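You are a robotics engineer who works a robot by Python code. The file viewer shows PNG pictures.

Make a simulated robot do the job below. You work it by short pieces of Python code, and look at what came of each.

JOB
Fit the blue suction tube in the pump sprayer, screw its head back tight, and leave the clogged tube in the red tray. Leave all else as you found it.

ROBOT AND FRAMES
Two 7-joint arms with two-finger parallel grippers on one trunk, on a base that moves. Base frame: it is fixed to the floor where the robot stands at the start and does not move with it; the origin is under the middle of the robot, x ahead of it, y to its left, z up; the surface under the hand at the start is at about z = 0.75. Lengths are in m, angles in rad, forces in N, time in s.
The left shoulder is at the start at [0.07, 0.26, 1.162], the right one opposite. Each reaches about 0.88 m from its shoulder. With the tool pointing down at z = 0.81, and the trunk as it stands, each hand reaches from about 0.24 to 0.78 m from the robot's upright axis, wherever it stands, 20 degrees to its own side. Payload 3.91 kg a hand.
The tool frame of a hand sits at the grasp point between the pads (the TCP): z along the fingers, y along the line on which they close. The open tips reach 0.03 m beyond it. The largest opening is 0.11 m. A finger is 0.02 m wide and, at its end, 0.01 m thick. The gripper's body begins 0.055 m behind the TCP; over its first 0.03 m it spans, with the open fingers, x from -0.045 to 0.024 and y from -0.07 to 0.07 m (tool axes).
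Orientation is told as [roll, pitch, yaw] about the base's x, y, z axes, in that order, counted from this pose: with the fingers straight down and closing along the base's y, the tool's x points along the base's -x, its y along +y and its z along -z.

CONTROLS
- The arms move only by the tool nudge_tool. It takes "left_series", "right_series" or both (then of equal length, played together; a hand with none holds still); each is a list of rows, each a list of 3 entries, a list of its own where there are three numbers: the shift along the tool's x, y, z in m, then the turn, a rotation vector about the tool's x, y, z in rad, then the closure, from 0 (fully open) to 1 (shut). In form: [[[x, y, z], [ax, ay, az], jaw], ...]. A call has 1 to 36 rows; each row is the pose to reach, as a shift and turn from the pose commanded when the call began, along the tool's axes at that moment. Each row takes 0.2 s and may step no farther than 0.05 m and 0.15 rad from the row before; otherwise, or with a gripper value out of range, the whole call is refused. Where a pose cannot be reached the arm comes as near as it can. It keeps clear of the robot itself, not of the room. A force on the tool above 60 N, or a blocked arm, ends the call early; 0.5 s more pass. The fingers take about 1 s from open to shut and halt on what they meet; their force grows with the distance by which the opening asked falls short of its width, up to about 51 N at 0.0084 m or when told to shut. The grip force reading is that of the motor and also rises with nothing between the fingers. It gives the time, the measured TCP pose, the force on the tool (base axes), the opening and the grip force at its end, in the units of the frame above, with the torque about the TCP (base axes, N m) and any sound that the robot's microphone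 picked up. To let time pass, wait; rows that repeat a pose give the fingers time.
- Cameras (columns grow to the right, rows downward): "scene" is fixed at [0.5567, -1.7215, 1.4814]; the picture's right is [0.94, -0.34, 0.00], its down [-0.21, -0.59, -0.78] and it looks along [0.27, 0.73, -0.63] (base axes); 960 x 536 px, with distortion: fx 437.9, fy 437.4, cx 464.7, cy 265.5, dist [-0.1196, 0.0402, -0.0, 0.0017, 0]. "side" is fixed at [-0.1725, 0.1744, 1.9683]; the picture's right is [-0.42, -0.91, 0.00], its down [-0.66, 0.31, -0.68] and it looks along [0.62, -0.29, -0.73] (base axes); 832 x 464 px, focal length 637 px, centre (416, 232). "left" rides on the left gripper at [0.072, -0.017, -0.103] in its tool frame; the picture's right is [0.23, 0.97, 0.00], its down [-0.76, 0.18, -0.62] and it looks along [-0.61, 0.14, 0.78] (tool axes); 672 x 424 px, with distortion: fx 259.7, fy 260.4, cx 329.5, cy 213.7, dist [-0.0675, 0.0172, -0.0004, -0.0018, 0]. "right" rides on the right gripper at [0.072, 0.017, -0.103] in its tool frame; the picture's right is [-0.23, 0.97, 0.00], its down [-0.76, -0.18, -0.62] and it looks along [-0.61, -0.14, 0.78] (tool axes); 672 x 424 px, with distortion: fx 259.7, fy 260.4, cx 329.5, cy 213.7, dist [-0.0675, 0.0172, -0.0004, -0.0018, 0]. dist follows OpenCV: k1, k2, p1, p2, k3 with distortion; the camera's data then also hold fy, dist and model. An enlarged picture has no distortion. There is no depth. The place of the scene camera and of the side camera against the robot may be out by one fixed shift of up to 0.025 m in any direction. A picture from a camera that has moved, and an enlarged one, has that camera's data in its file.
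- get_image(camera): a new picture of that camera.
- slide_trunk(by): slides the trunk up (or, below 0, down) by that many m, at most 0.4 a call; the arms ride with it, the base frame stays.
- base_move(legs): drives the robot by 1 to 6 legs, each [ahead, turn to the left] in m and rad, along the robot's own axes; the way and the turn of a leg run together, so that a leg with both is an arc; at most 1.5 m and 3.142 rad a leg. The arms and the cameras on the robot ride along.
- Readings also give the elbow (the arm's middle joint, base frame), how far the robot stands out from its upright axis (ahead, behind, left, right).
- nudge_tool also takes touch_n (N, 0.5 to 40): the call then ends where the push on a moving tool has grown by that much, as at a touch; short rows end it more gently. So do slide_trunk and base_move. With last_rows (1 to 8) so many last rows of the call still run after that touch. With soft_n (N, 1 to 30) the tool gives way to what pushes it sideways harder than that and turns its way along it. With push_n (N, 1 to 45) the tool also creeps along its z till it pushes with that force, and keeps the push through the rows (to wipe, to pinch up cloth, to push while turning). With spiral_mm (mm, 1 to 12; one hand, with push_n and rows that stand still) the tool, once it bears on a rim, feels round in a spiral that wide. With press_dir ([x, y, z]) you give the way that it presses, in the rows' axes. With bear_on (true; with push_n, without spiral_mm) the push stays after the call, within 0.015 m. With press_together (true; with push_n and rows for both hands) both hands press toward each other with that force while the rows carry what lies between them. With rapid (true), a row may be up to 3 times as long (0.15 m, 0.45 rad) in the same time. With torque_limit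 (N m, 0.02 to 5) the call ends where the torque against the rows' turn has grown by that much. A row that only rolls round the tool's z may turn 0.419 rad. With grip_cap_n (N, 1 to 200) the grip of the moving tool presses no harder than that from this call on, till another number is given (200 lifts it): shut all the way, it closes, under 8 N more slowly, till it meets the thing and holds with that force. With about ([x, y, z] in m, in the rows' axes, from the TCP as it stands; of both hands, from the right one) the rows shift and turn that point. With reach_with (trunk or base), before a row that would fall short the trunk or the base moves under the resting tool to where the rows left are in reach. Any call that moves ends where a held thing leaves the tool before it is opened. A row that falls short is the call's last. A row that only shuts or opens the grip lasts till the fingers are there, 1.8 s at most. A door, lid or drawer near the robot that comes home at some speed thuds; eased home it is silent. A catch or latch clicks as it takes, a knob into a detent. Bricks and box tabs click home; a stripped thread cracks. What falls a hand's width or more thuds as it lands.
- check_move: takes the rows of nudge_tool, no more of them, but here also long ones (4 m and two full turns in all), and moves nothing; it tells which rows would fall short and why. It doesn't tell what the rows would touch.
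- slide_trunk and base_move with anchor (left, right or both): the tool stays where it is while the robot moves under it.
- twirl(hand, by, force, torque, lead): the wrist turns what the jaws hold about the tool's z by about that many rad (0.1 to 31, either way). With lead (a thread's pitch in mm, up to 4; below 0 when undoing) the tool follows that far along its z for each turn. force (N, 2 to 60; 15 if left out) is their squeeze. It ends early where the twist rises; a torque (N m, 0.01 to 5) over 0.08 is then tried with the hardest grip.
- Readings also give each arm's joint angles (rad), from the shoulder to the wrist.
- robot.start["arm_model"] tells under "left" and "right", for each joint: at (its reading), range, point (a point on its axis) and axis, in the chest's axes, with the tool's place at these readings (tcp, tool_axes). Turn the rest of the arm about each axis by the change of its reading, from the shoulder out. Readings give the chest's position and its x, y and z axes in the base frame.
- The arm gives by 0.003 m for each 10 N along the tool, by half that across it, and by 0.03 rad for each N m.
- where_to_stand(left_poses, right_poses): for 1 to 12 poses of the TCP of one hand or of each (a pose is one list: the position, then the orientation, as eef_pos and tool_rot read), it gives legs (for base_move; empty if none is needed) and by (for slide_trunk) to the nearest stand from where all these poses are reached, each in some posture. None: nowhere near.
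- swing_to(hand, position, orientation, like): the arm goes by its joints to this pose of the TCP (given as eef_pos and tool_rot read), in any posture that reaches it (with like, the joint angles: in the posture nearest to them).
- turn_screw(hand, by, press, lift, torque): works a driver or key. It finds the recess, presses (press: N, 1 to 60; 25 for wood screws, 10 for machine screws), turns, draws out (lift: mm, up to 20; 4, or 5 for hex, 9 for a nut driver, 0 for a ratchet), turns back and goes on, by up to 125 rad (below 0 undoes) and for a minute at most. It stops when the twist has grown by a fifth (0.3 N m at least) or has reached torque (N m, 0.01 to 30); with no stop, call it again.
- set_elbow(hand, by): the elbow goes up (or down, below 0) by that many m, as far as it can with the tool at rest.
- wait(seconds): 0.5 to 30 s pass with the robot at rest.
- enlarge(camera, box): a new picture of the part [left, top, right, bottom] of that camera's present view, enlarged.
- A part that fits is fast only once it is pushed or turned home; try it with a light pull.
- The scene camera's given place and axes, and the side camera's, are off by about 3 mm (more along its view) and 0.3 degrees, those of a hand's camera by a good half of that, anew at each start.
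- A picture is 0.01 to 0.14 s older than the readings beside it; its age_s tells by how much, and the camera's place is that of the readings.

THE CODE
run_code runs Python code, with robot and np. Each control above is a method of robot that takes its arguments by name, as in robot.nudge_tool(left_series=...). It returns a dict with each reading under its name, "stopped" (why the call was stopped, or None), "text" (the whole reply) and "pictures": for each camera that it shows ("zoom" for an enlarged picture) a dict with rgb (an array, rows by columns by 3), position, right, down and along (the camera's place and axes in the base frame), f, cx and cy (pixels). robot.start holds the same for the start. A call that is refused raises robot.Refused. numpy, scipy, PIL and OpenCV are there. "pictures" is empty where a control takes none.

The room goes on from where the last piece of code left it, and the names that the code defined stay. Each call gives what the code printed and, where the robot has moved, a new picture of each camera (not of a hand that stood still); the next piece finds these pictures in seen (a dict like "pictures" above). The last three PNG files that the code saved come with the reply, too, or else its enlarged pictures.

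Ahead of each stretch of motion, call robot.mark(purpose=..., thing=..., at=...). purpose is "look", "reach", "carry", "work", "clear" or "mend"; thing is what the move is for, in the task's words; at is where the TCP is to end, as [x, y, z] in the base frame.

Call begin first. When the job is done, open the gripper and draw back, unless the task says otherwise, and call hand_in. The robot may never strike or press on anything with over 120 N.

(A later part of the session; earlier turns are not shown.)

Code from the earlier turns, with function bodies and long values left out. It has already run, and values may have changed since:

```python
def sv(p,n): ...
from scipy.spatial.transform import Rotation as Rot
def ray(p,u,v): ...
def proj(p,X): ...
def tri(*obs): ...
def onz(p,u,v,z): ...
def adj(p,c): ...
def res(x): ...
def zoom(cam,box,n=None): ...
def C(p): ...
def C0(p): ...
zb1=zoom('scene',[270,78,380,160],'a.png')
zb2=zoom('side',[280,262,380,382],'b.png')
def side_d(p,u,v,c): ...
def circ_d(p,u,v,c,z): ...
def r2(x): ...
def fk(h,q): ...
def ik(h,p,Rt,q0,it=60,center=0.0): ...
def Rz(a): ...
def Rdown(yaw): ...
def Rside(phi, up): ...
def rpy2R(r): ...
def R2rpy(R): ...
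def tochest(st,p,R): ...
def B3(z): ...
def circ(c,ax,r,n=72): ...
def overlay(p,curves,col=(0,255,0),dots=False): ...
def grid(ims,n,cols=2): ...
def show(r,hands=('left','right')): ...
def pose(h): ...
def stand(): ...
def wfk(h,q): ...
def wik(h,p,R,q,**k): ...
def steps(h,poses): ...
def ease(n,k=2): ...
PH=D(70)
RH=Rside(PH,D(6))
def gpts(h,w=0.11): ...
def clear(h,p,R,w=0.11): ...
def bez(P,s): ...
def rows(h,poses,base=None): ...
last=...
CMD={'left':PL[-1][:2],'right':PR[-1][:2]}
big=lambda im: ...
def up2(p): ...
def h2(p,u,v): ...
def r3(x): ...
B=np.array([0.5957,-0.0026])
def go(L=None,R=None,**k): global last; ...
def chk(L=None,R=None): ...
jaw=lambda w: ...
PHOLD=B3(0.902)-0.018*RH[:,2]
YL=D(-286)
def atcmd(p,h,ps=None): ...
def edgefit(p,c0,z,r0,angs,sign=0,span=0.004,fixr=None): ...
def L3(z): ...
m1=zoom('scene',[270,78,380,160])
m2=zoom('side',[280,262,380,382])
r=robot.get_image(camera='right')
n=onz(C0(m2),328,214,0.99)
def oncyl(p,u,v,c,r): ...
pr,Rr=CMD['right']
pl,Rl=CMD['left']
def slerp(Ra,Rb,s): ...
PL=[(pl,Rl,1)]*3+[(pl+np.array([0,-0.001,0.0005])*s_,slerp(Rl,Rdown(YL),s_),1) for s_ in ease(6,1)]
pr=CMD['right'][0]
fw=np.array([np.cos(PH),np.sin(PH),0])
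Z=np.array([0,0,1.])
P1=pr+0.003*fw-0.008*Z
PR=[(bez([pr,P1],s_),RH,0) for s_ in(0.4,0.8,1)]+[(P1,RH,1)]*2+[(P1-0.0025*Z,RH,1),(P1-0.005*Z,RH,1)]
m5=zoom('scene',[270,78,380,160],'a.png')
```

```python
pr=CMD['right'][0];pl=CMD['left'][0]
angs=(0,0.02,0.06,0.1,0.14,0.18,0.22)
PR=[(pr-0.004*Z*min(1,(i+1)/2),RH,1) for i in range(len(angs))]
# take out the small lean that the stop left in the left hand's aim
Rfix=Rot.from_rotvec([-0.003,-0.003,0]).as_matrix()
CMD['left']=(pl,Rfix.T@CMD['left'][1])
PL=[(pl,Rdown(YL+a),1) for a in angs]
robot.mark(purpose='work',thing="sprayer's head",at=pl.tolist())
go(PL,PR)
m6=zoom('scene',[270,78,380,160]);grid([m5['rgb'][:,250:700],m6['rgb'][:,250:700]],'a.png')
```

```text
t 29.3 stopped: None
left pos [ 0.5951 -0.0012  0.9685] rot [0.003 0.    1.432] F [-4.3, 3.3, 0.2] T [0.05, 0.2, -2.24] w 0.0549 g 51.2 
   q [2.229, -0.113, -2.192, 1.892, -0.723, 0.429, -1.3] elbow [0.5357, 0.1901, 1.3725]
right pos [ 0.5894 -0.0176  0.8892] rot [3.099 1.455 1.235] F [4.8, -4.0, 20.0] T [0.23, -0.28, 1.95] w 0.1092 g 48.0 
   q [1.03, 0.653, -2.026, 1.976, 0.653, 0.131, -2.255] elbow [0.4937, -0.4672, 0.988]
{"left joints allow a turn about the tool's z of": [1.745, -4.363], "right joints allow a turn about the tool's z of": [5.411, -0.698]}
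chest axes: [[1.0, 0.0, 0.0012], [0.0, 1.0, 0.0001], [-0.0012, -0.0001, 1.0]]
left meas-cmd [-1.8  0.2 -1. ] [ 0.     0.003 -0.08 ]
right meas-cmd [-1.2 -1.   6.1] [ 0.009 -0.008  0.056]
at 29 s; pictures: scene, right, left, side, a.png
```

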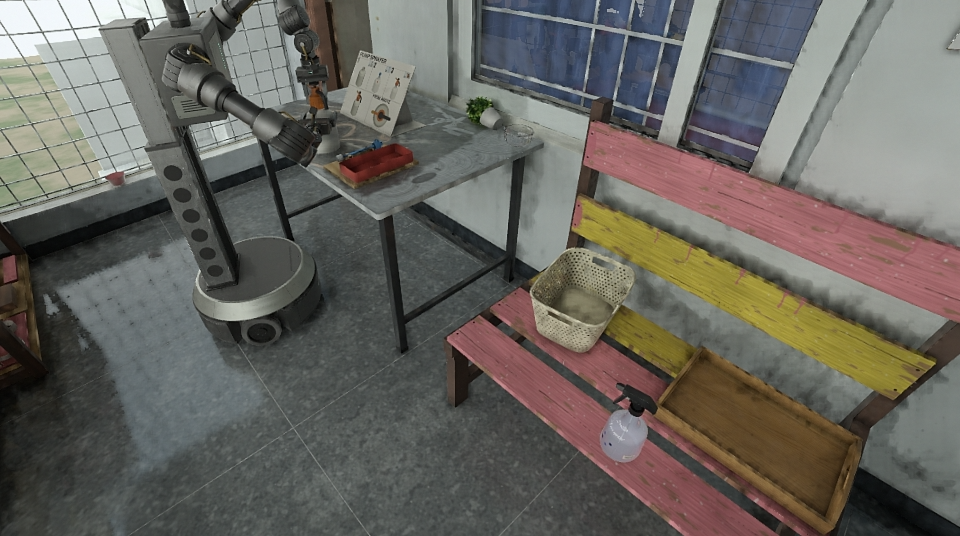

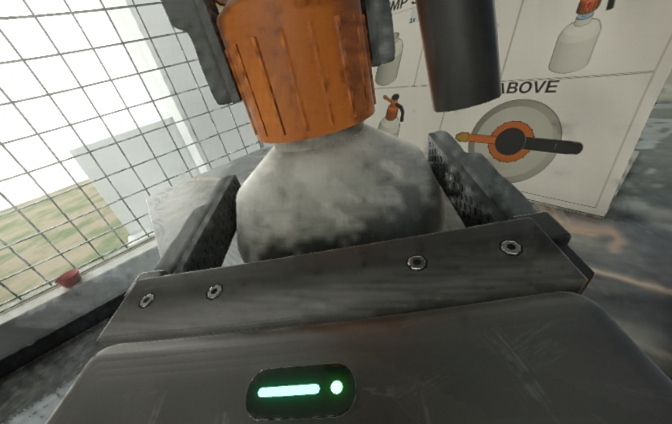

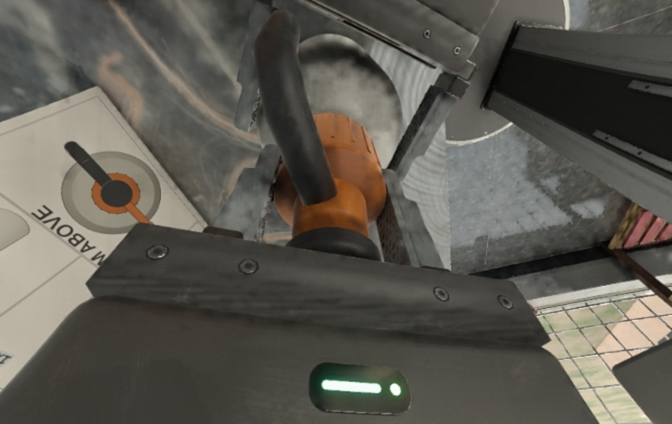

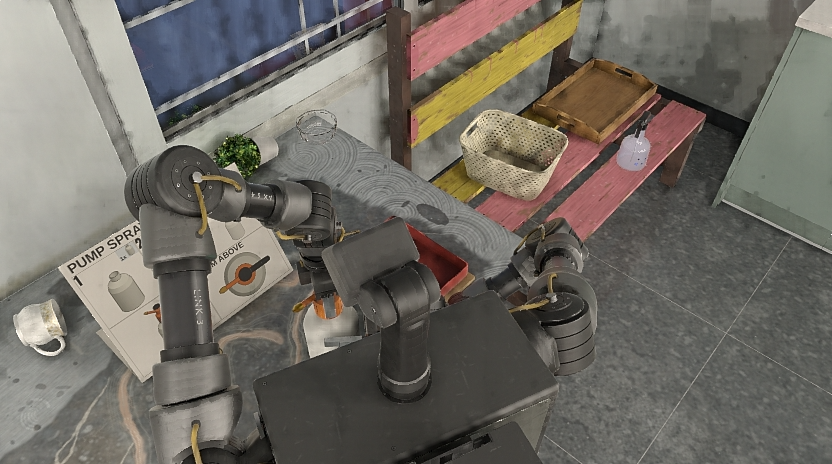

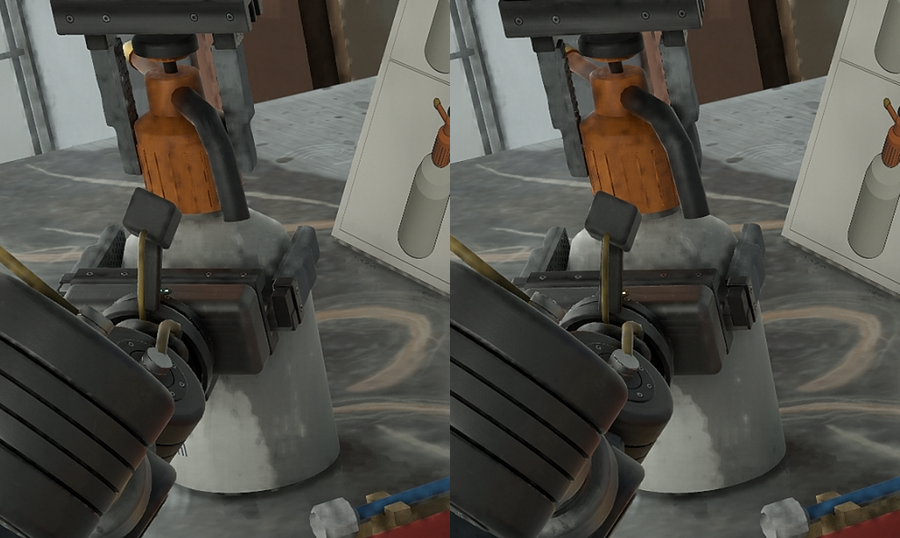

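```python
PL=[(pl,Rdown(YL+a),1) for a in (0.26,0.3,0.35,0.4,0.45)]
go(PL)
m7=zoom('scene',[270,78,380,160]);m8=zoom('side',[280,262,380,382]);grid([m6['rgb'][:,250:700],m7['rgb'][:,250:700],zb2['rgb'][:,200:650],m8['rgb'][:,200:650]],'a.png')
```

```text
t 30.7 stopped: None
left pos [ 0.5957 -0.0009  0.9697] rot [0.001 0.001 1.706] F [-3.2, 3.8, -0.1] T [-0.02, 0.24, -0.76] w 0.0549 g 50.9 
   q [2.206, -0.099, -2.161, 1.885, -0.77, 0.422, -1.042] elbow [0.5409, 0.1969, 1.3674]
right pos [ 0.5911 -0.0175  0.8862] rot [3.101 1.455 1.204] F [4.3, -2.3, 19.9] T [0.2, -0.2, 0.91] w 0.1092 g 47.9 
   q [1.016, 0.651, -2.021, 1.988, 0.67, 0.098, -2.276] elbow [0.4925, -0.469, 0.9816]
{"left joints allow a turn about the tool's z of": [2.094, -4.189]}
chest axes: [[1.0, 0.0001, 0.0014], [-0.0001, 1.0, -0.0002], [-0.0014, 0.0002, 1.0]]
left meas-cmd [-1.2  0.5  0.2] [-0.001  0.001 -0.036]
right meas-cmd [ 0.5 -0.9  3.1] [ 0.009 -0.008  0.023]
at 31 s; pictures: scene, left, side, a.png
```

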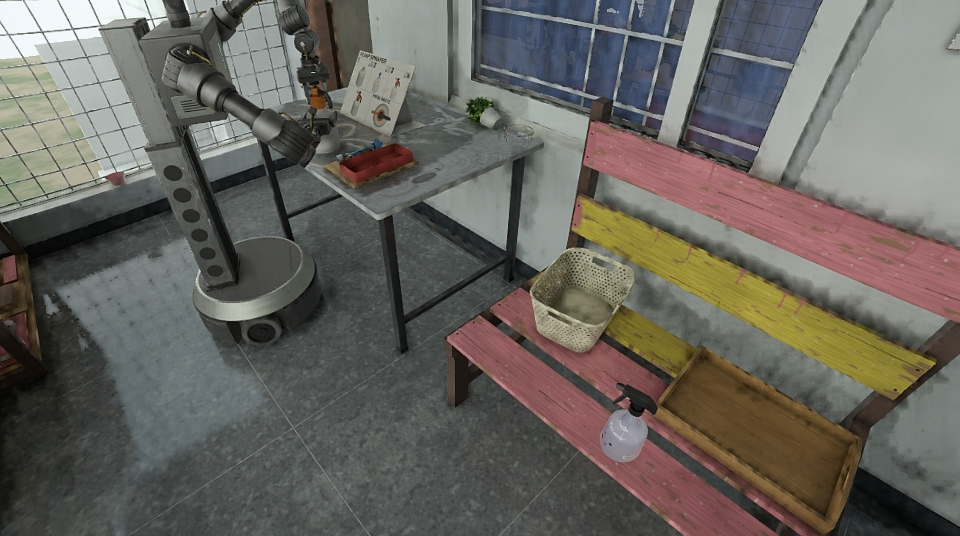

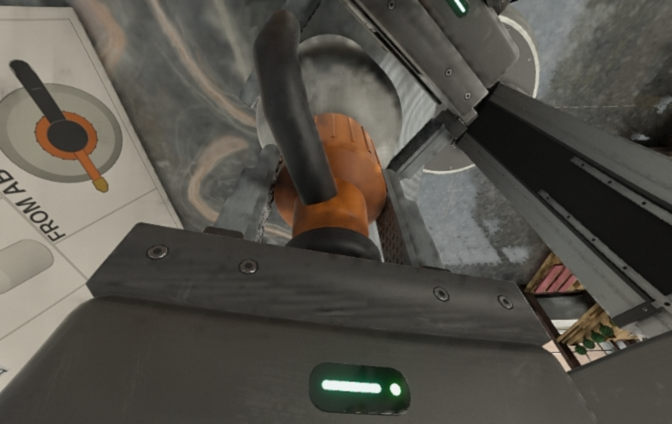

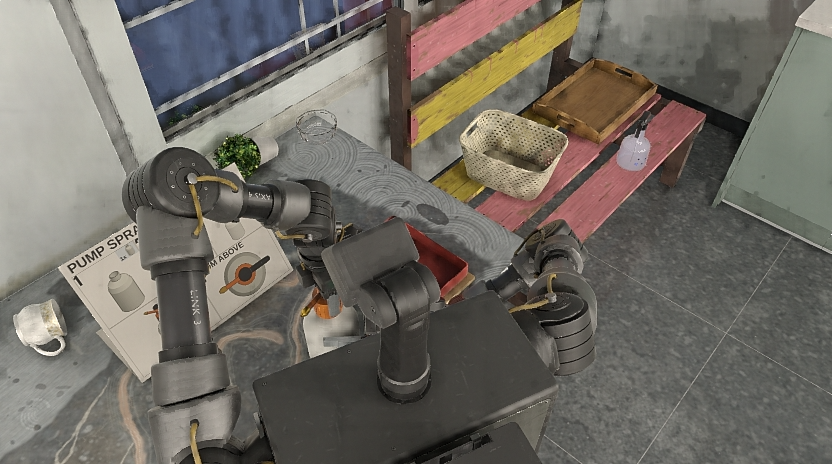

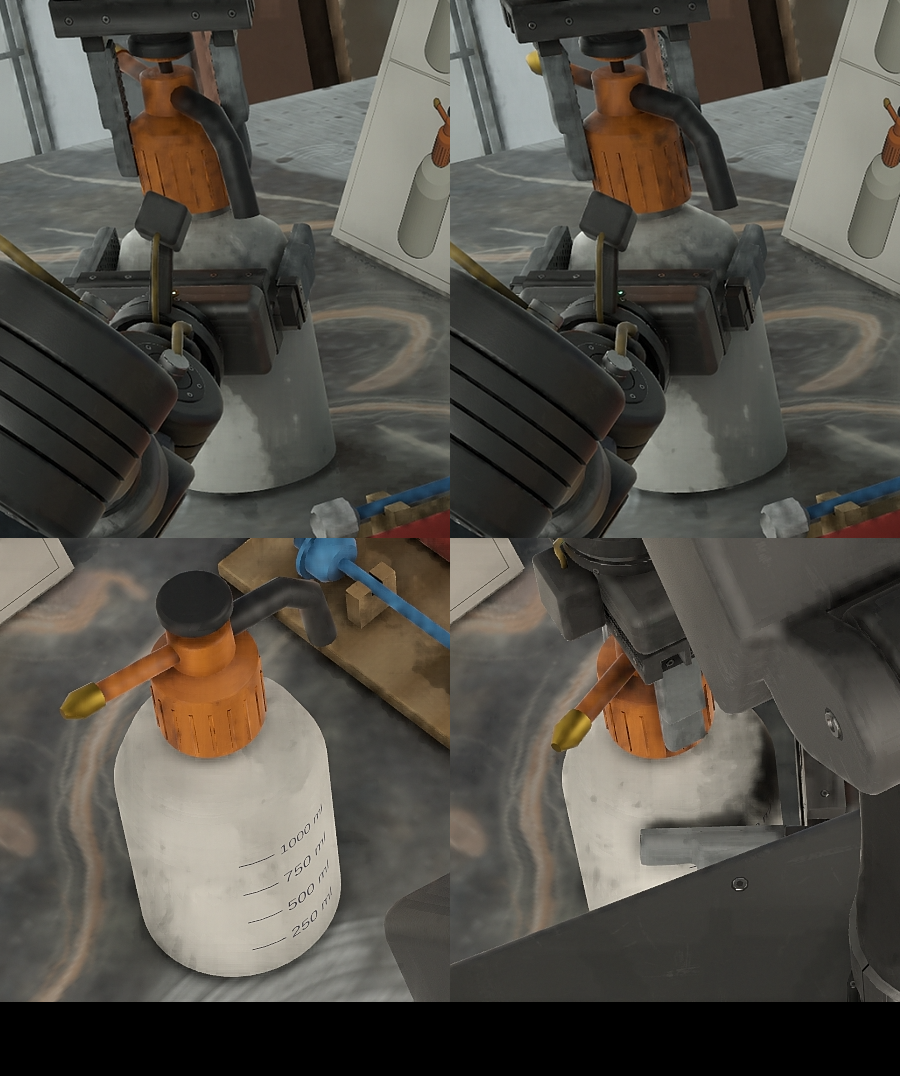

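```python
ref_r=robot.get_image(camera='right')['pictures']['right'];nk0=zoom('right',[240,90,400,190])
A1=4.35
PL=[(pl+np.array([-0.001,0.0008,0])*min(1,4*s_)+Z*0.0022*s_,Rdown(YL+0.45+(A1-0.45)*s_),1) for s_ in ease(18,2)]
if chk(PL): go(PL)
nk1=zoom('right',[240,90,400,190]);grid([nk0['rgb'],nk1['rgb']],'a.png')
```

```text
every row is in reach
t 34.7 stopped: None
left pos [ 0.5962 -0.0026  0.9731] rot [ 0.002  0.    -0.645] F [2.5, 0.1, 2.3] T [0.02, 0.07, -0.14] w 0.0549 g 50.3 
   q [1.943, 0.002, -1.784, 1.834, -1.271, 0.305, 2.765] elbow [0.5823, 0.2265, 1.2954]
right pos [ 0.591  -0.0171  0.8862] rot [3.093 1.454 1.172] F [1.2, -1.1, 18.5] T [0.2, -0.37, 0.15] w 0.1091 g 47.3 
   q [1.002, 0.649, -2.016, 1.998, 0.686, 0.073, -2.297] elbow [0.4912, -0.4656, 0.9763]
{"left joints allow a turn about the tool's z of": [5.934, -0.175]}
chest axes: [[1.0, 0.0, 0.0008], [0.0, 1.0, 0.0002], [-0.0008, -0.0002, 1.0]]
left meas-cmd [ 0.3 -2.   1.4] [ 0.002 -0.001 -0.003]
right meas-cmd [ 0.4 -0.5  3.1] [ 0.009 -0.009 -0.001]
at 35 s; pictures: scene, left, side, a.png
```

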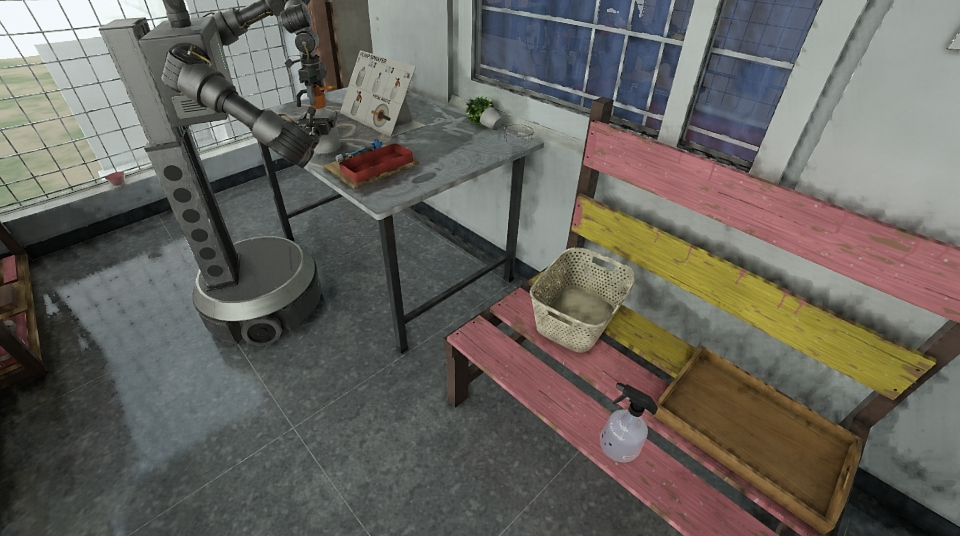

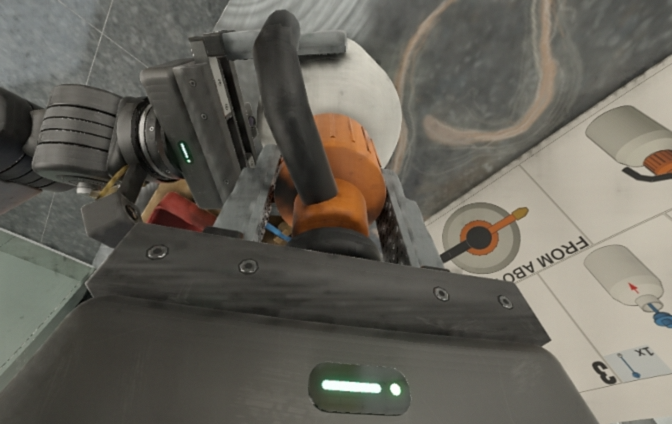

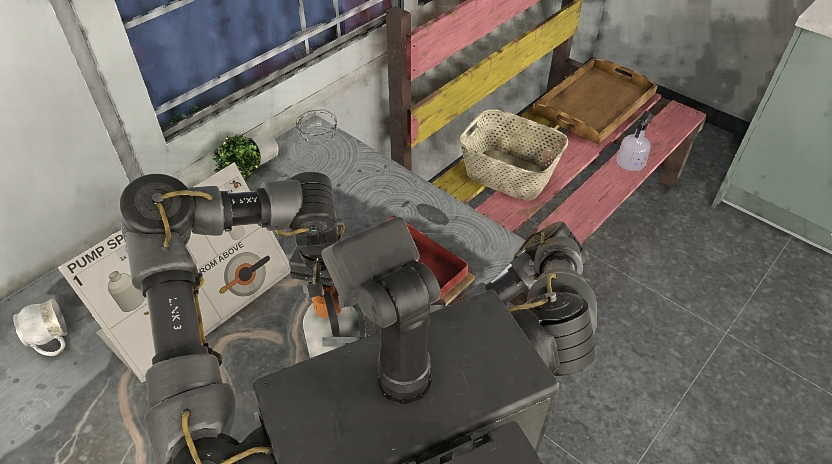

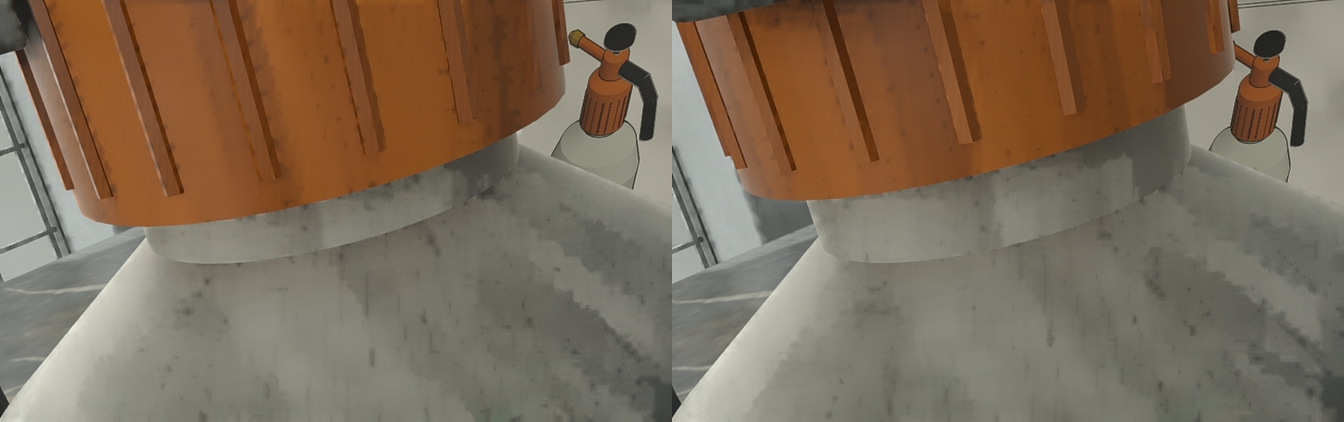

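```python
def regrip(y0,dy,p0,p1,lift=0.068):
    j=jaw(0.076);sg=np.sign(dy)
    P=[(p0,Rdown(y0),j)]
    for dz,a in((0.008,0),(0.028,0.02),(0.052,0.08),(lift,0.2)):P.append((p0+dz*Z,Rdown(y0+sg*a),j))
    n=int(np.ceil((abs(dy)-0.6)/0.39))
    for i in range(1,n+1):P.append((p0+(p1-p0)*i/n+lift*Z,Rdown(y0+sg*(0.2+(abs(dy)-0.6)*i/n)),j))
    for dz,a in((0.058,0.15),(0.036,0.04),(0.012,0),(0,0)):P.append((p1+dz*Z,Rdown(y0+dy-sg*a),j))
    P+=[(p1,Rdown(y0+dy),j),(p1,Rdown(y0+dy),1)]
    return P
pl=CMD['left'][0];Y2=YL+A1-5.76
PL=regrip(YL+A1,-5.76,pl,pl+np.array([0,0,0.001]));print(len(PL))
robot.mark(purpose='reach',thing="sprayer's head",at=PL[-1][0].tolist())
if chk(PL): go(PL)
```

```text
25
every row is in reach
Traceback (most recent call last):
  File "code28", line 13, in <module>
    if chk(PL): go(PL)
                ~~^^^^
  File "code18", line 7, in go
    last=robot.nudge_tool(**a,**k)
Refused: row 20 steps farther than a row can; nothing moved
at 35 s; pictures: scene, side
```

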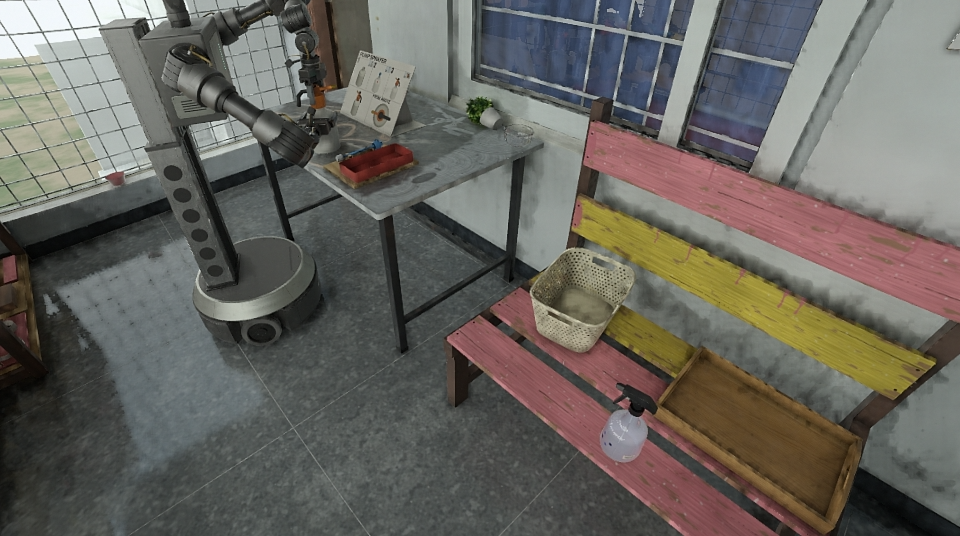

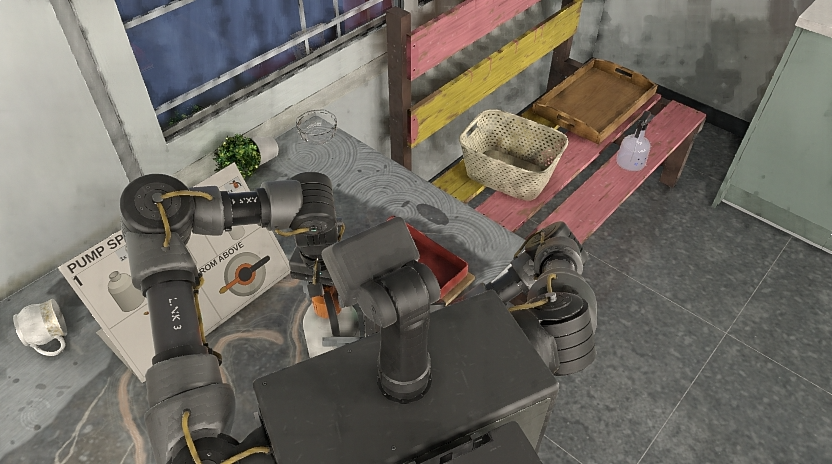

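```python
def regrip(y0,dy,p0,p1,lift=0.068):
    j=jaw(0.076);sg=np.sign(dy)
    P=[(p0,Rdown(y0),j)]
    for dz,a in((0.008,0),(0.028,0.02),(0.052,0.08),(lift,0.2)):P.append((p0+dz*Z,Rdown(y0+sg*a),j))
    n=int(np.ceil((abs(dy)-0.48)/0.39))
    for i in range(1,n+1):P.append((p0+(p1-p0)*i/n+lift*Z,Rdown(y0+sg*(0.2+(abs(dy)-0.48)*i/n)),j))
    for dz,a in((0.058,0.14),(0.036,0.04),(0.012,0),(0,0)):P.append((p1+dz*Z,Rdown(y0+dy-sg*a),j))
    P+=[(p1,Rdown(y0+dy),j),(p1,Rdown(y0+dy),1)]
    return P
PL=regrip(YL+A1,-5.76,pl,pl+np.array([0,0,0.001]))
robot.mark(purpose='reach',thing="sprayer's head",at=PL[-1][0].tolist())
go(PL)
```

```text
t 41.0 stopped: None
left pos [ 0.596  -0.0025  0.9733] rot [ 0.005 -0.009 -0.122] F [0.2, 3.5, 0.2] T [-0.01, 0.02, -0.03] w 0.0549 g 50.9 
   q [2.293, -0.157, -2.274, 1.897, -0.602, 0.447, -2.819] elbow [0.5199, 0.1778, 1.3914]
right pos [ 0.5906 -0.0172  0.8862] rot [3.1   1.456 1.174] F [1.2, -1.3, 18.9] T [0.22, -0.28, 0.04] w 0.1091 g 47.2 
   q [1.0, 0.649, -2.016, 2.0, 0.688, 0.068, -2.3] elbow [0.4923, -0.4641, 0.9791]
{'left_mean force': [0.22, 1.56, -0.18], 'right_mean force': [1.23, -1.05, 19.04], "left joints allow a turn about the tool's z of": [0.175, -5.934]}
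chest axes: [[1.0, 0.0001, 0.001], [-0.0001, 1.0, -0.0002], [-0.001, 0.0002, 1.0]]
left meas-cmd [ 0.1 -1.9  0.6] [ 0.004 -0.01  -0.004]
right meas-cmd [-0.  -0.6  3.1] [ 0.008 -0.008 -0.006]
at 41 s; pictures: scene, left, side
```

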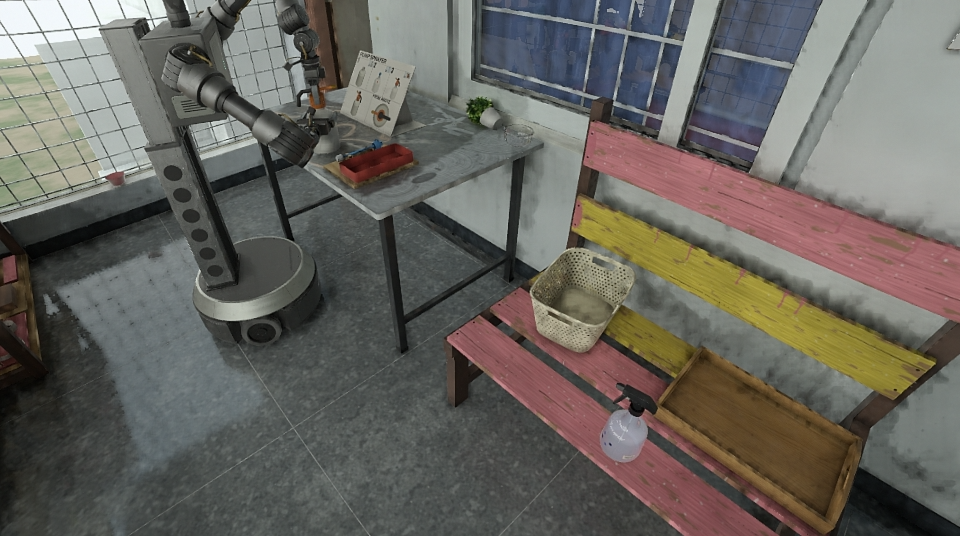

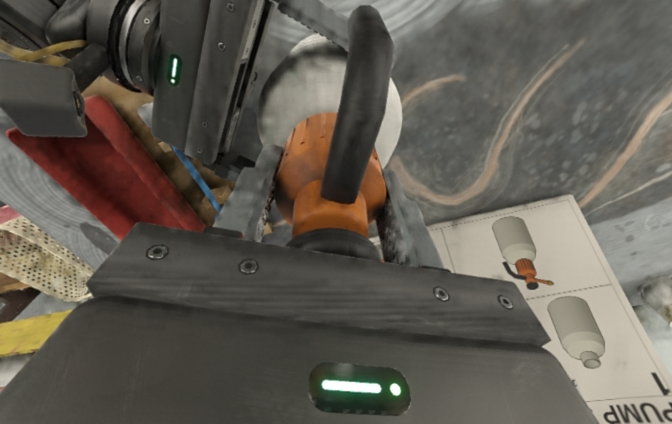

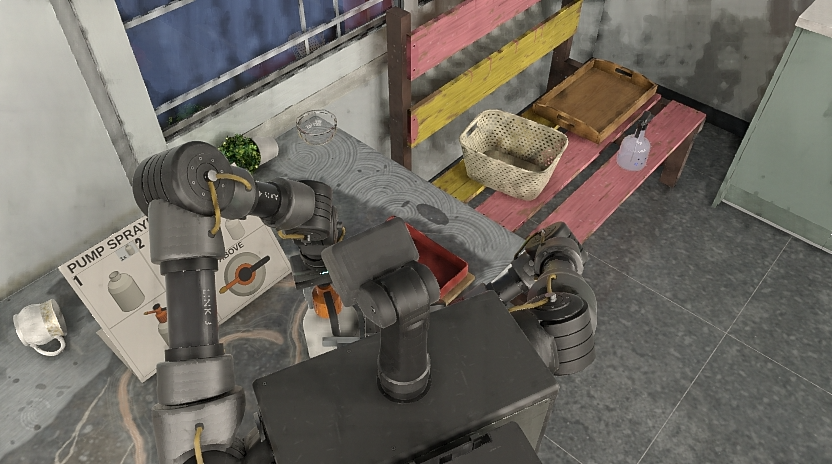

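```python
pl2=CMD['left'][0].copy();a0=0;nk=[]
robot.mark(purpose='work',thing="sprayer's head",at=(pl2+0.005*Z).tolist())
for a1 in (2.3,4.0,5.8):
    PL=[(pl2+Z*(0.004*a/6.283+0.0018*min(1,a/0.6)),Rdown(Y2+a),1) for a in a0+(a1-a0)*ease(int((a1-a0)/0.28)+2,2)]
    go(PL);a0=a1;nk.append(zoom('right',[240,70,400,170])['rgb'])
    if last['stopped'] or (last['left_wrist_force'][2]>-2.5 and abs(last['left_torque'][2])<0.07):break
print(a0);grid(nk,'a.png')
```

```text
t 43.4 stopped: None
left pos [ 0.5954 -0.0009  0.9745] rot [ 0.002 -0.01   2.179] F [-2.4, 1.9, -6.8] T [-0.04, 0.32, -0.12] w 0.0549 g 50.5 
   q [2.131, -0.054, -2.035, 1.869, -0.944, 0.407, -0.616] elbow [0.5568, 0.2103, 1.3511]
right pos [ 0.5906 -0.0172  0.8862] rot [3.099 1.455 1.182] F [1.7, -2.3, 18.8] T [0.26, -0.26, 0.15] w 0.1091 g 48.0 
   q [1.002, 0.649, -2.016, 2.0, 0.686, 0.072, -2.297] elbow [0.4923, -0.4641, 0.9791]
{"left joints allow a turn about the tool's z of": [2.443, -3.665]}
chest axes: [[1.0, 0.0001, 0.001], [-0.0001, 1.0, 0.0], [-0.001, 0.0, 1.0]]
left meas-cmd [-0.5 -0.3 -1.5] [ 0.007  0.007 -0.003]
right meas-cmd [-0.  -0.6  3.1] [ 0.009 -0.008  0.003]
t 45.4 stopped: None
left pos [ 0.5949 -0.0028  0.9756] rot [ 0.    -0.006 -2.407] F [-4.1, 0.4, -7.1] T [-0.16, 0.35, -0.14] w 0.0549 g 51.0 
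   q [2.012, -0.007, -1.871, 1.852, -1.152, 0.346, 1.028] elbow [0.5734, 0.2273, 1.3156]
right pos [ 0.5911 -0.0171  0.8862] rot [3.102 1.455 1.184] F [2.5, -0.6, 18.7] T [0.2, -0.24, 0.1] w 0.1091 g 47.5 
   q [1.002, 0.649, -2.016, 1.997, 0.686, 0.072, -2.297] elbow [0.4907, -0.4653, 0.98]
{"left joints allow a turn about the tool's z of": [4.189, -1.92]}
chest axes: [[1.0, 0.0, 0.001], [0.0, 1.0, 0.0001], [-0.001, -0.0001, 1.0]]
left meas-cmd [-1.  -2.2 -1.4] [-0.004  0.004 -0.005]
right meas-cmd [ 0.5 -0.5  3.1] [ 0.009 -0.008  0.002]
t 47.4 stopped: None
left pos [ 0.5969 -0.002   0.9758] rot [ 0.001 -0.008 -0.606] F [1.5, 1.0, -7.0] T [0.03, 0.0, -0.16] w 0.0549 g 50.6 
   q [1.995, -0.002, -1.836, 1.852, -1.196, 0.326, 2.827] elbow [0.5775, 0.2281, 1.3074]
right pos [ 0.5899 -0.017   0.8872] rot [3.097 1.454 1.175] F [-0.6, -1.0, 19.0] T [0.18, -0.26, 0.09] w 0.1091 g 47.2 
   q [1.002, 0.649, -2.016, 2.0, 0.686, 0.072, -2.299] elbow [0.4931, -0.466, 0.977]
{"left joints allow a turn about the tool's z of": [5.934, -0.175]}
chest axes: [[1.0, 0.0001, 0.0004], [-0.0001, 1.0, 0.0001], [-0.0004, -0.0001, 1.0]]
left meas-cmd [ 1.  -1.4 -2.4] [-0.004 -0.007 -0.004]
right meas-cmd [-0.7 -0.4  4.1] [ 0.009 -0.009 -0.002]
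5.8
at 47 s; pictures: scene, left, side, a.png
```

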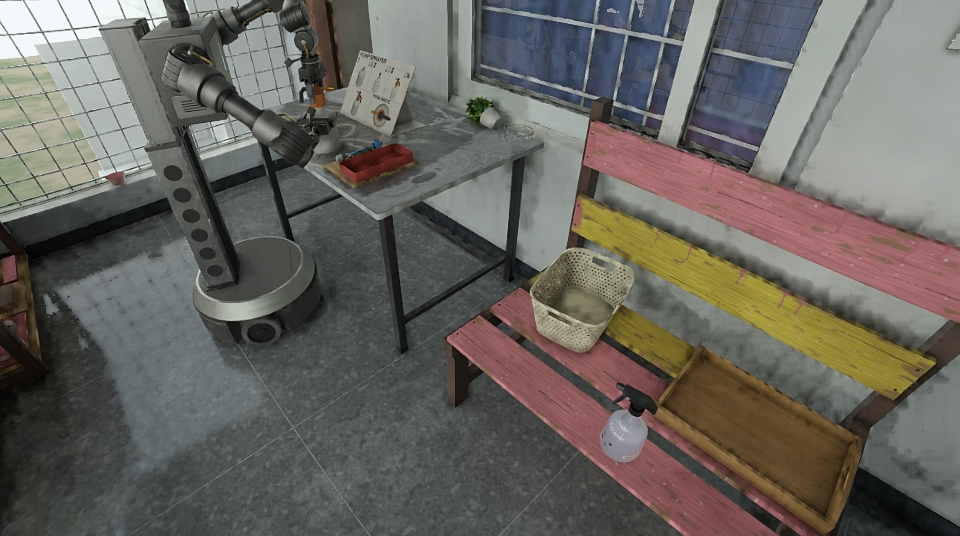

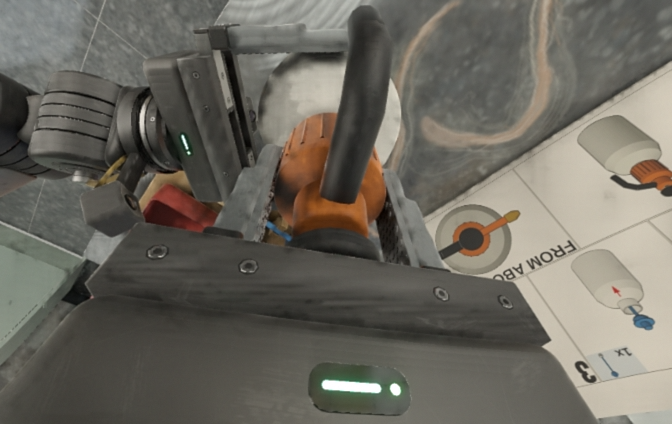

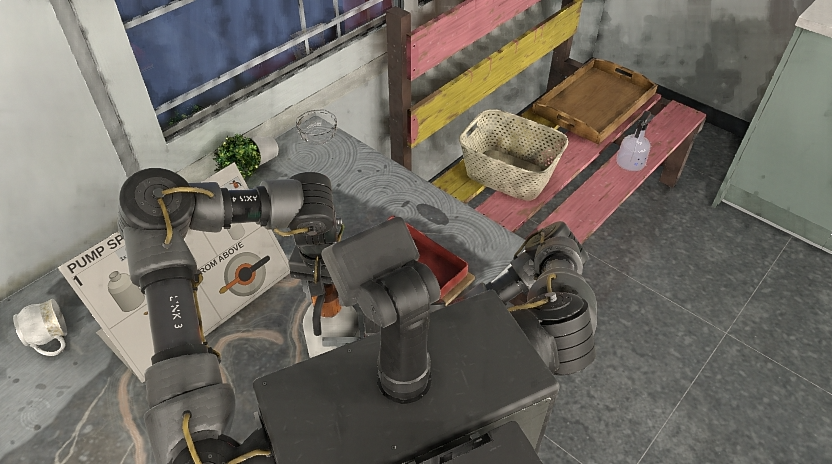

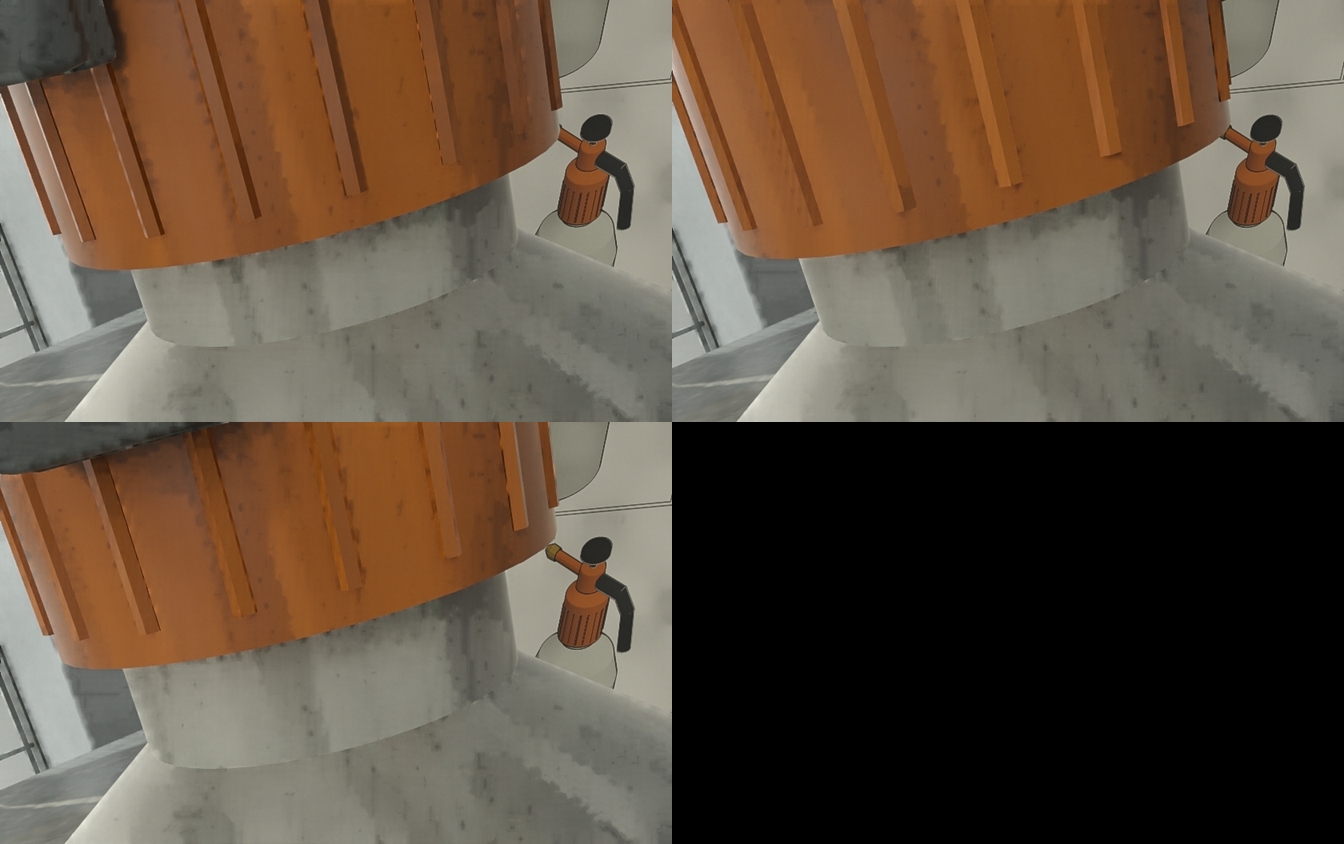

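```python
pl=CMD['left'][0];Y3=Y2+5.8-5.83
PL=regrip(Y2+5.8,-5.83,pl,pl-0.0018*Z)
robot.mark(purpose='reach',thing="sprayer's head",at=PL[-1][0].tolist())
go(PL)
assert not last['stopped'] and 0.05<last['left_width']<0.06
pl3=CMD['left'][0].copy();a0=0;nk=[]
robot.mark(purpose='work',thing="sprayer's head",at=(pl3+0.004*Z).tolist())
for a1 in (2.8,4.3,5.85):
    PL=[(pl3+Z*(0.004*a/6.283+0.0015*min(1,a/0.6)),Rdown(Y3+a),1) for a in a0+(a1-a0)*ease(int((a1-a0)/0.28)+2,2)]
    go(PL);a0=a1;nk.append(zoom('right',[240,70,400,170])['rgb'])
    if last['stopped'] or (last['left_wrist_force'][2]>-3 and abs(last['left_torque'][2])<0.09):break
print(a0);grid(nk,'a.png')
```

```text
t 54.5 stopped: None
left pos [ 0.5939 -0.0012  0.976 ] rot [ 0.002 -0.005 -0.149] F [0.3, 1.4, 0.7] T [0.01, 0.06, -0.03] w 0.0548 g 51.1 
   q [2.32, -0.166, -2.297, 1.906, -0.56, 0.461, -2.831] elbow [0.5154, 0.1736, 1.3923]
right pos [ 0.5896 -0.0171  0.8872] rot [3.098 1.454 1.174] F [1.1, -1.6, 18.8] T [0.17, -0.26, -0.01] w 0.1091 g 47.2 
   q [1.0, 0.649, -2.016, 2.0, 0.688, 0.068, -2.3] elbow [0.4931, -0.466, 0.977]
{'left_mean force': [0.28, 0.92, -0.15], 'right_mean force': [1.12, -0.68, 18.76], "left joints allow a turn about the tool's z of": [0.175, -5.934]}
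chest axes: [[1.0, 0.0, 0.0011], [0.0, 1.0, 0.0], [-0.0011, 0.0, 1.0]]
left meas-cmd [-2.  -0.6 -0.4] [ 0.001 -0.005 -0.001]
right meas-cmd [-1.  -0.5  4.1] [ 0.009 -0.009 -0.004]
t 57.1 stopped: None
left pos [ 0.596  -0.0032  0.9769] rot [ 0.001 -0.002  2.649] F [-1.2, -0.8, -3.1] T [0.07, 0.31, -0.18] w 0.0548 g 51.4 
   q [2.087, -0.03, -1.962, 1.861, -1.037, 0.389, -0.173] elbow [0.5635, 0.2213, 1.3371]
right pos [ 0.5896 -0.017   0.8873] rot [3.094 1.454 1.177] F [1.0, -0.4, 18.6] T [0.2, -0.27, 0.19] w 0.1091 g 47.6 
   q [1.002, 0.648, -2.016, 2.0, 0.686, 0.072, -2.297] elbow [0.4904, -0.4678, 0.9778]
{"left joints allow a turn about the tool's z of": [2.967, -3.142]}
chest axes: [[1.0, 0.0, 0.0009], [0.0, 1.0, 0.0004], [-0.0009, -0.0004, 1.0]]
left meas-cmd [ 0.1 -2.6 -2.8] [ 0.     0.002 -0.003]
right meas-cmd [-1.  -0.4  4.2] [ 0.009 -0.009  0.003]
t 58.9 stopped: None
left pos [ 0.5956 -0.0005  0.979 ] rot [ 0.001 -0.002 -2.14 ] F [-2.2, 4.1, -3.2] T [-0.16, 0.45, -0.18] w 0.0548 g 50.9 
   q [1.995, 0.0, -1.833, 1.847, -1.203, 0.34, 1.285] elbow [0.5799, 0.2278, 1.3104]
right pos [ 0.5896 -0.0173  0.8873] rot [3.103 1.454 1.184] F [0.5, -2.7, 19.1] T [0.26, -0.28, 0.12] w 0.1091 g 47.4 
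   q [1.0, 0.649, -2.016, 1.997, 0.686, 0.075, -2.297] elbow [0.4926, -0.4661, 0.9791]
{"left joints allow a turn about the tool's z of": [4.538, -1.745]}
chest axes: [[1.0, 0.0, 0.001], [0.0, 1.0, -0.0002], [-0.001, 0.0002, 1.0]]
left meas-cmd [-0.3  0.1 -1.6] [-0.002  0.    -0.008]
right meas-cmd [-1.  -0.7  4.2] [ 0.01  -0.008  0.001]
t 61.3 stopped: None
left pos [ 0.5949 -0.0021  0.9819] rot [ 0.003 -0.004 -0.586] F [-2.6, 1.2, -1.7] T [0.03, 0.16, 0.03] w 0.0548 g 50.7 
   q [1.988, 0.002, -1.806, 1.847, -1.232, 0.333, 2.836] elbow [0.5787, 0.2289, 1.3094]
right pos [ 0.59   -0.0172  0.8873] rot [3.088 1.456 1.165] F [2.5, -0.7, 18.1] T [0.14, -0.3, 0.08] w 0.1091 g 47.4 
   q [1.002, 0.649, -2.016, 2.002, 0.686, 0.066, -2.299] elbow [0.4926, -0.4661, 0.9791]
{"left joints allow a turn about the tool's z of": [5.934, -0.175]}
chest axes: [[1.0, -0.0001, 0.0012], [0.0001, 1.0, 0.0001], [-0.0012, -0.0001, 1.0]]
left meas-cmd [-1.  -1.5  0.3] [ 0.    -0.005 -0.004]
right meas-cmd [-0.6 -0.6  4.2] [ 0.007 -0.009 -0.003]
5.85
at 61 s; pictures: scene, left, side, a.png
```

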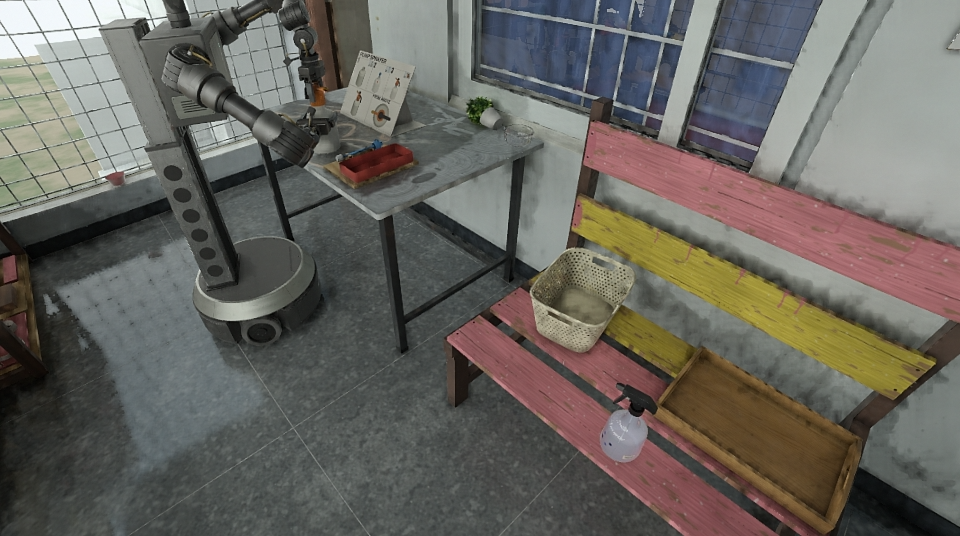

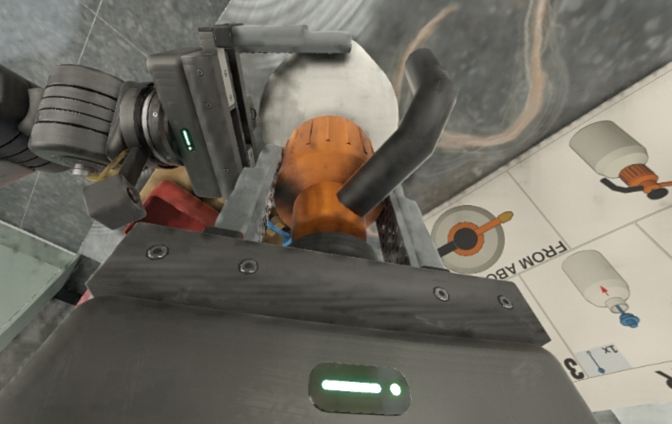

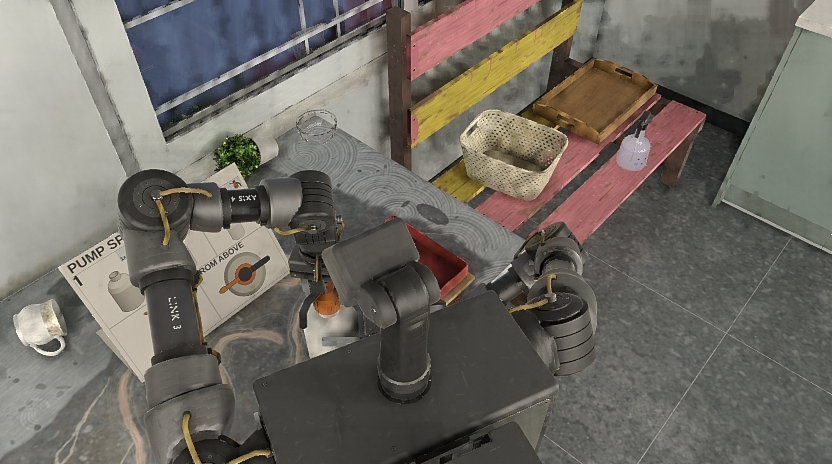

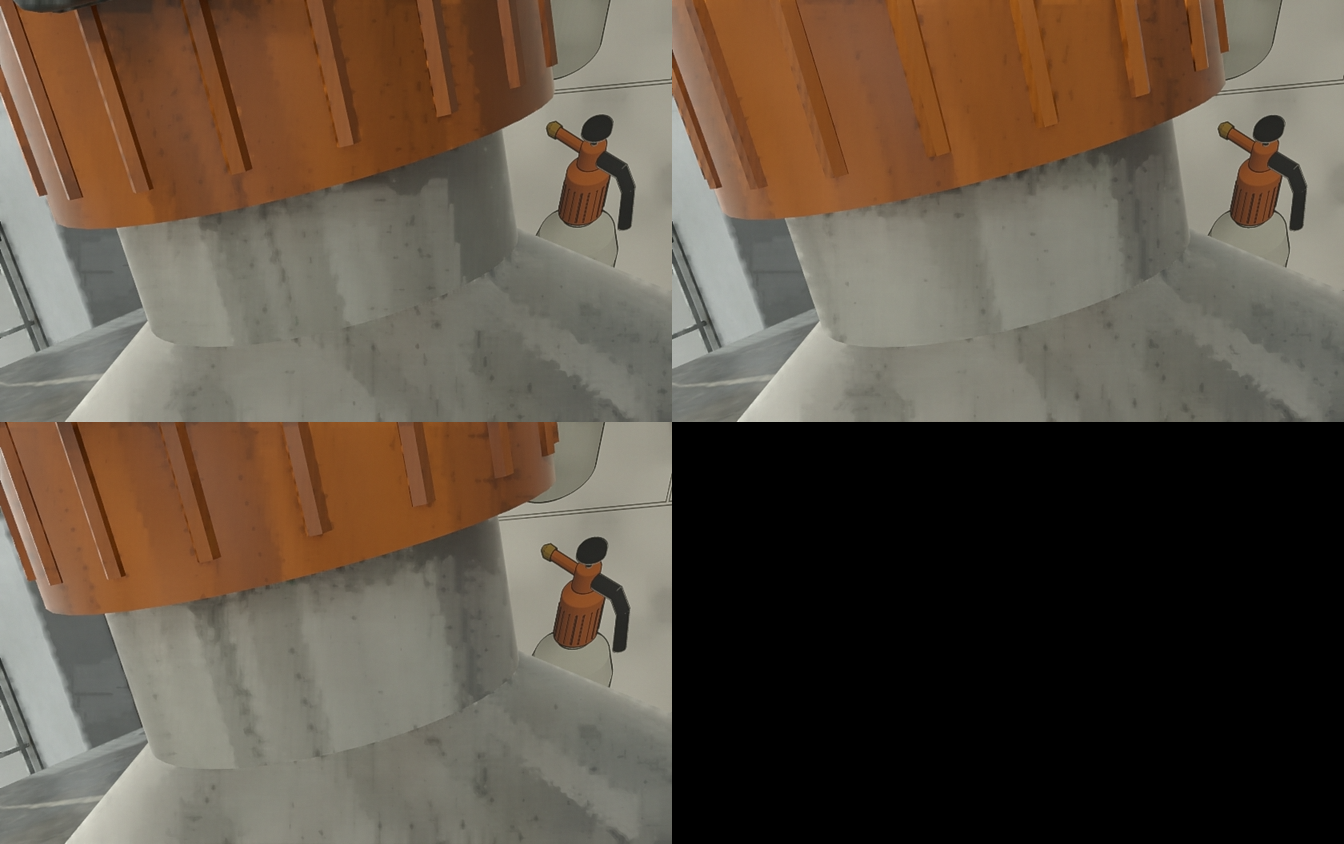

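```python
HEADOFF=(CMD['left'][0].copy(),CMD['left'][1].copy());YOFF=Y3+5.85;HOLD=(CMD['right'][0].copy(),CMD['right'][1].copy())
off_r=robot.get_image(camera='right')['pictures']['right'];off_z=zoom('right',[200,20,440,190]);off_l=zoom('left',[230,10,450,170]);off_meas=pose('left');hold_meas=pose('right')
pl,Rl=HEADOFF;PARK=np.array([0.51,0.17,1.055])
robot.mark(purpose='carry',thing="sprayer's head",at=PARK.tolist())
go([(pl+dz*Z,Rl,1) for dz in(0.003,0.007,0.012)],touch_n=8)
if not last['stopped'] and last['left_wrist_force'][2]>-5:
    p0=CMD['left'][0]
    PL=[(p0+dz*Z,Rl,1) for dz in(0.008,0.02,0.034)]+[(bez([p0+0.034*Z,p0+0.068*Z,p0+0.068*Z,PARK],s_),Rl,1) for s_ in(0.15,0.3,0.45,0.58,0.7,0.8,0.88,0.94,0.98,1)]
    if chk(PL): go(PL)
    o1=zoom('right',[200,0,440,190],'a.png');o2=zoom('side',[300,275,360,325],'b.png')
```

```text
t 62.3 stopped: None
left pos [ 0.598  -0.0014  0.9925] rot [ 0.003 -0.004 -0.586] F [-0.7, -0.1, -0.5] T [-0.03, 0.02, -0.04] w 0.0548 g 50.8 
   q [2.007, 0.007, -1.794, 1.834, -1.244, 0.358, 2.822] elbow [0.5779, 0.2296, 1.3121]
right pos [ 0.5899 -0.0172  0.8873] rot [3.084 1.456 1.158] F [2.8, 0.3, 19.9] T [0.23, -0.28, 0.02] w 0.1091 g 47.3 
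   q [1.002, 0.649, -2.016, 2.002, 0.688, 0.066, -2.3] elbow [0.4926, -0.4661, 0.9791]
{"left joints allow a turn about the tool's z of": [6.109, -0.175]}
chest axes: [[1.0, 0.0, 0.0011], [0.0, 1.0, 0.0002], [-0.0011, -0.0002, 1.0]]
left meas-cmd [ 2.1 -0.8 -1.1] [ 0.    -0.005 -0.004]
right meas-cmd [-0.7 -0.6  4.2] [ 0.007 -0.01  -0.006]
every row is in reach
t 65.3 stopped: None
left pos [0.5139 0.1693 1.0545] rot [ 0.003 -0.004 -0.586] F [-0.1, 0.4, -0.9] T [-0.01, -0.01, 0.02] w 0.0548 g 50.5 
   q [2.227, 0.483, -1.726, 2.435, -1.216, 0.485, 2.978] elbow [0.5079, 0.4085, 1.3699]
right pos [ 0.5898 -0.0171  0.8873] rot [3.084 1.456 1.16 ] F [1.8, -0.7, 18.5] T [0.12, -0.27, 0.01] w 0.1091 g 47.3 
   q [1.002, 0.649, -2.016, 2.002, 0.688, 0.066, -2.3] elbow [0.4926, -0.4661, 0.9791]
{"left joints allow a turn about the tool's z of": [5.934, 0.0]}
chest axes: [[1.0, -0.0001, 0.0011], [0.0001, 1.0, 0.0], [-0.0011, 0.0, 1.0]]
left meas-cmd [ 3.9 -0.7 -0.5] [ 0.    -0.005 -0.004]
right meas-cmd [-0.8 -0.5  4.2] [ 0.007 -0.01  -0.004]
at 65 s; pictures: scene, left, side, a.png, b.png
```

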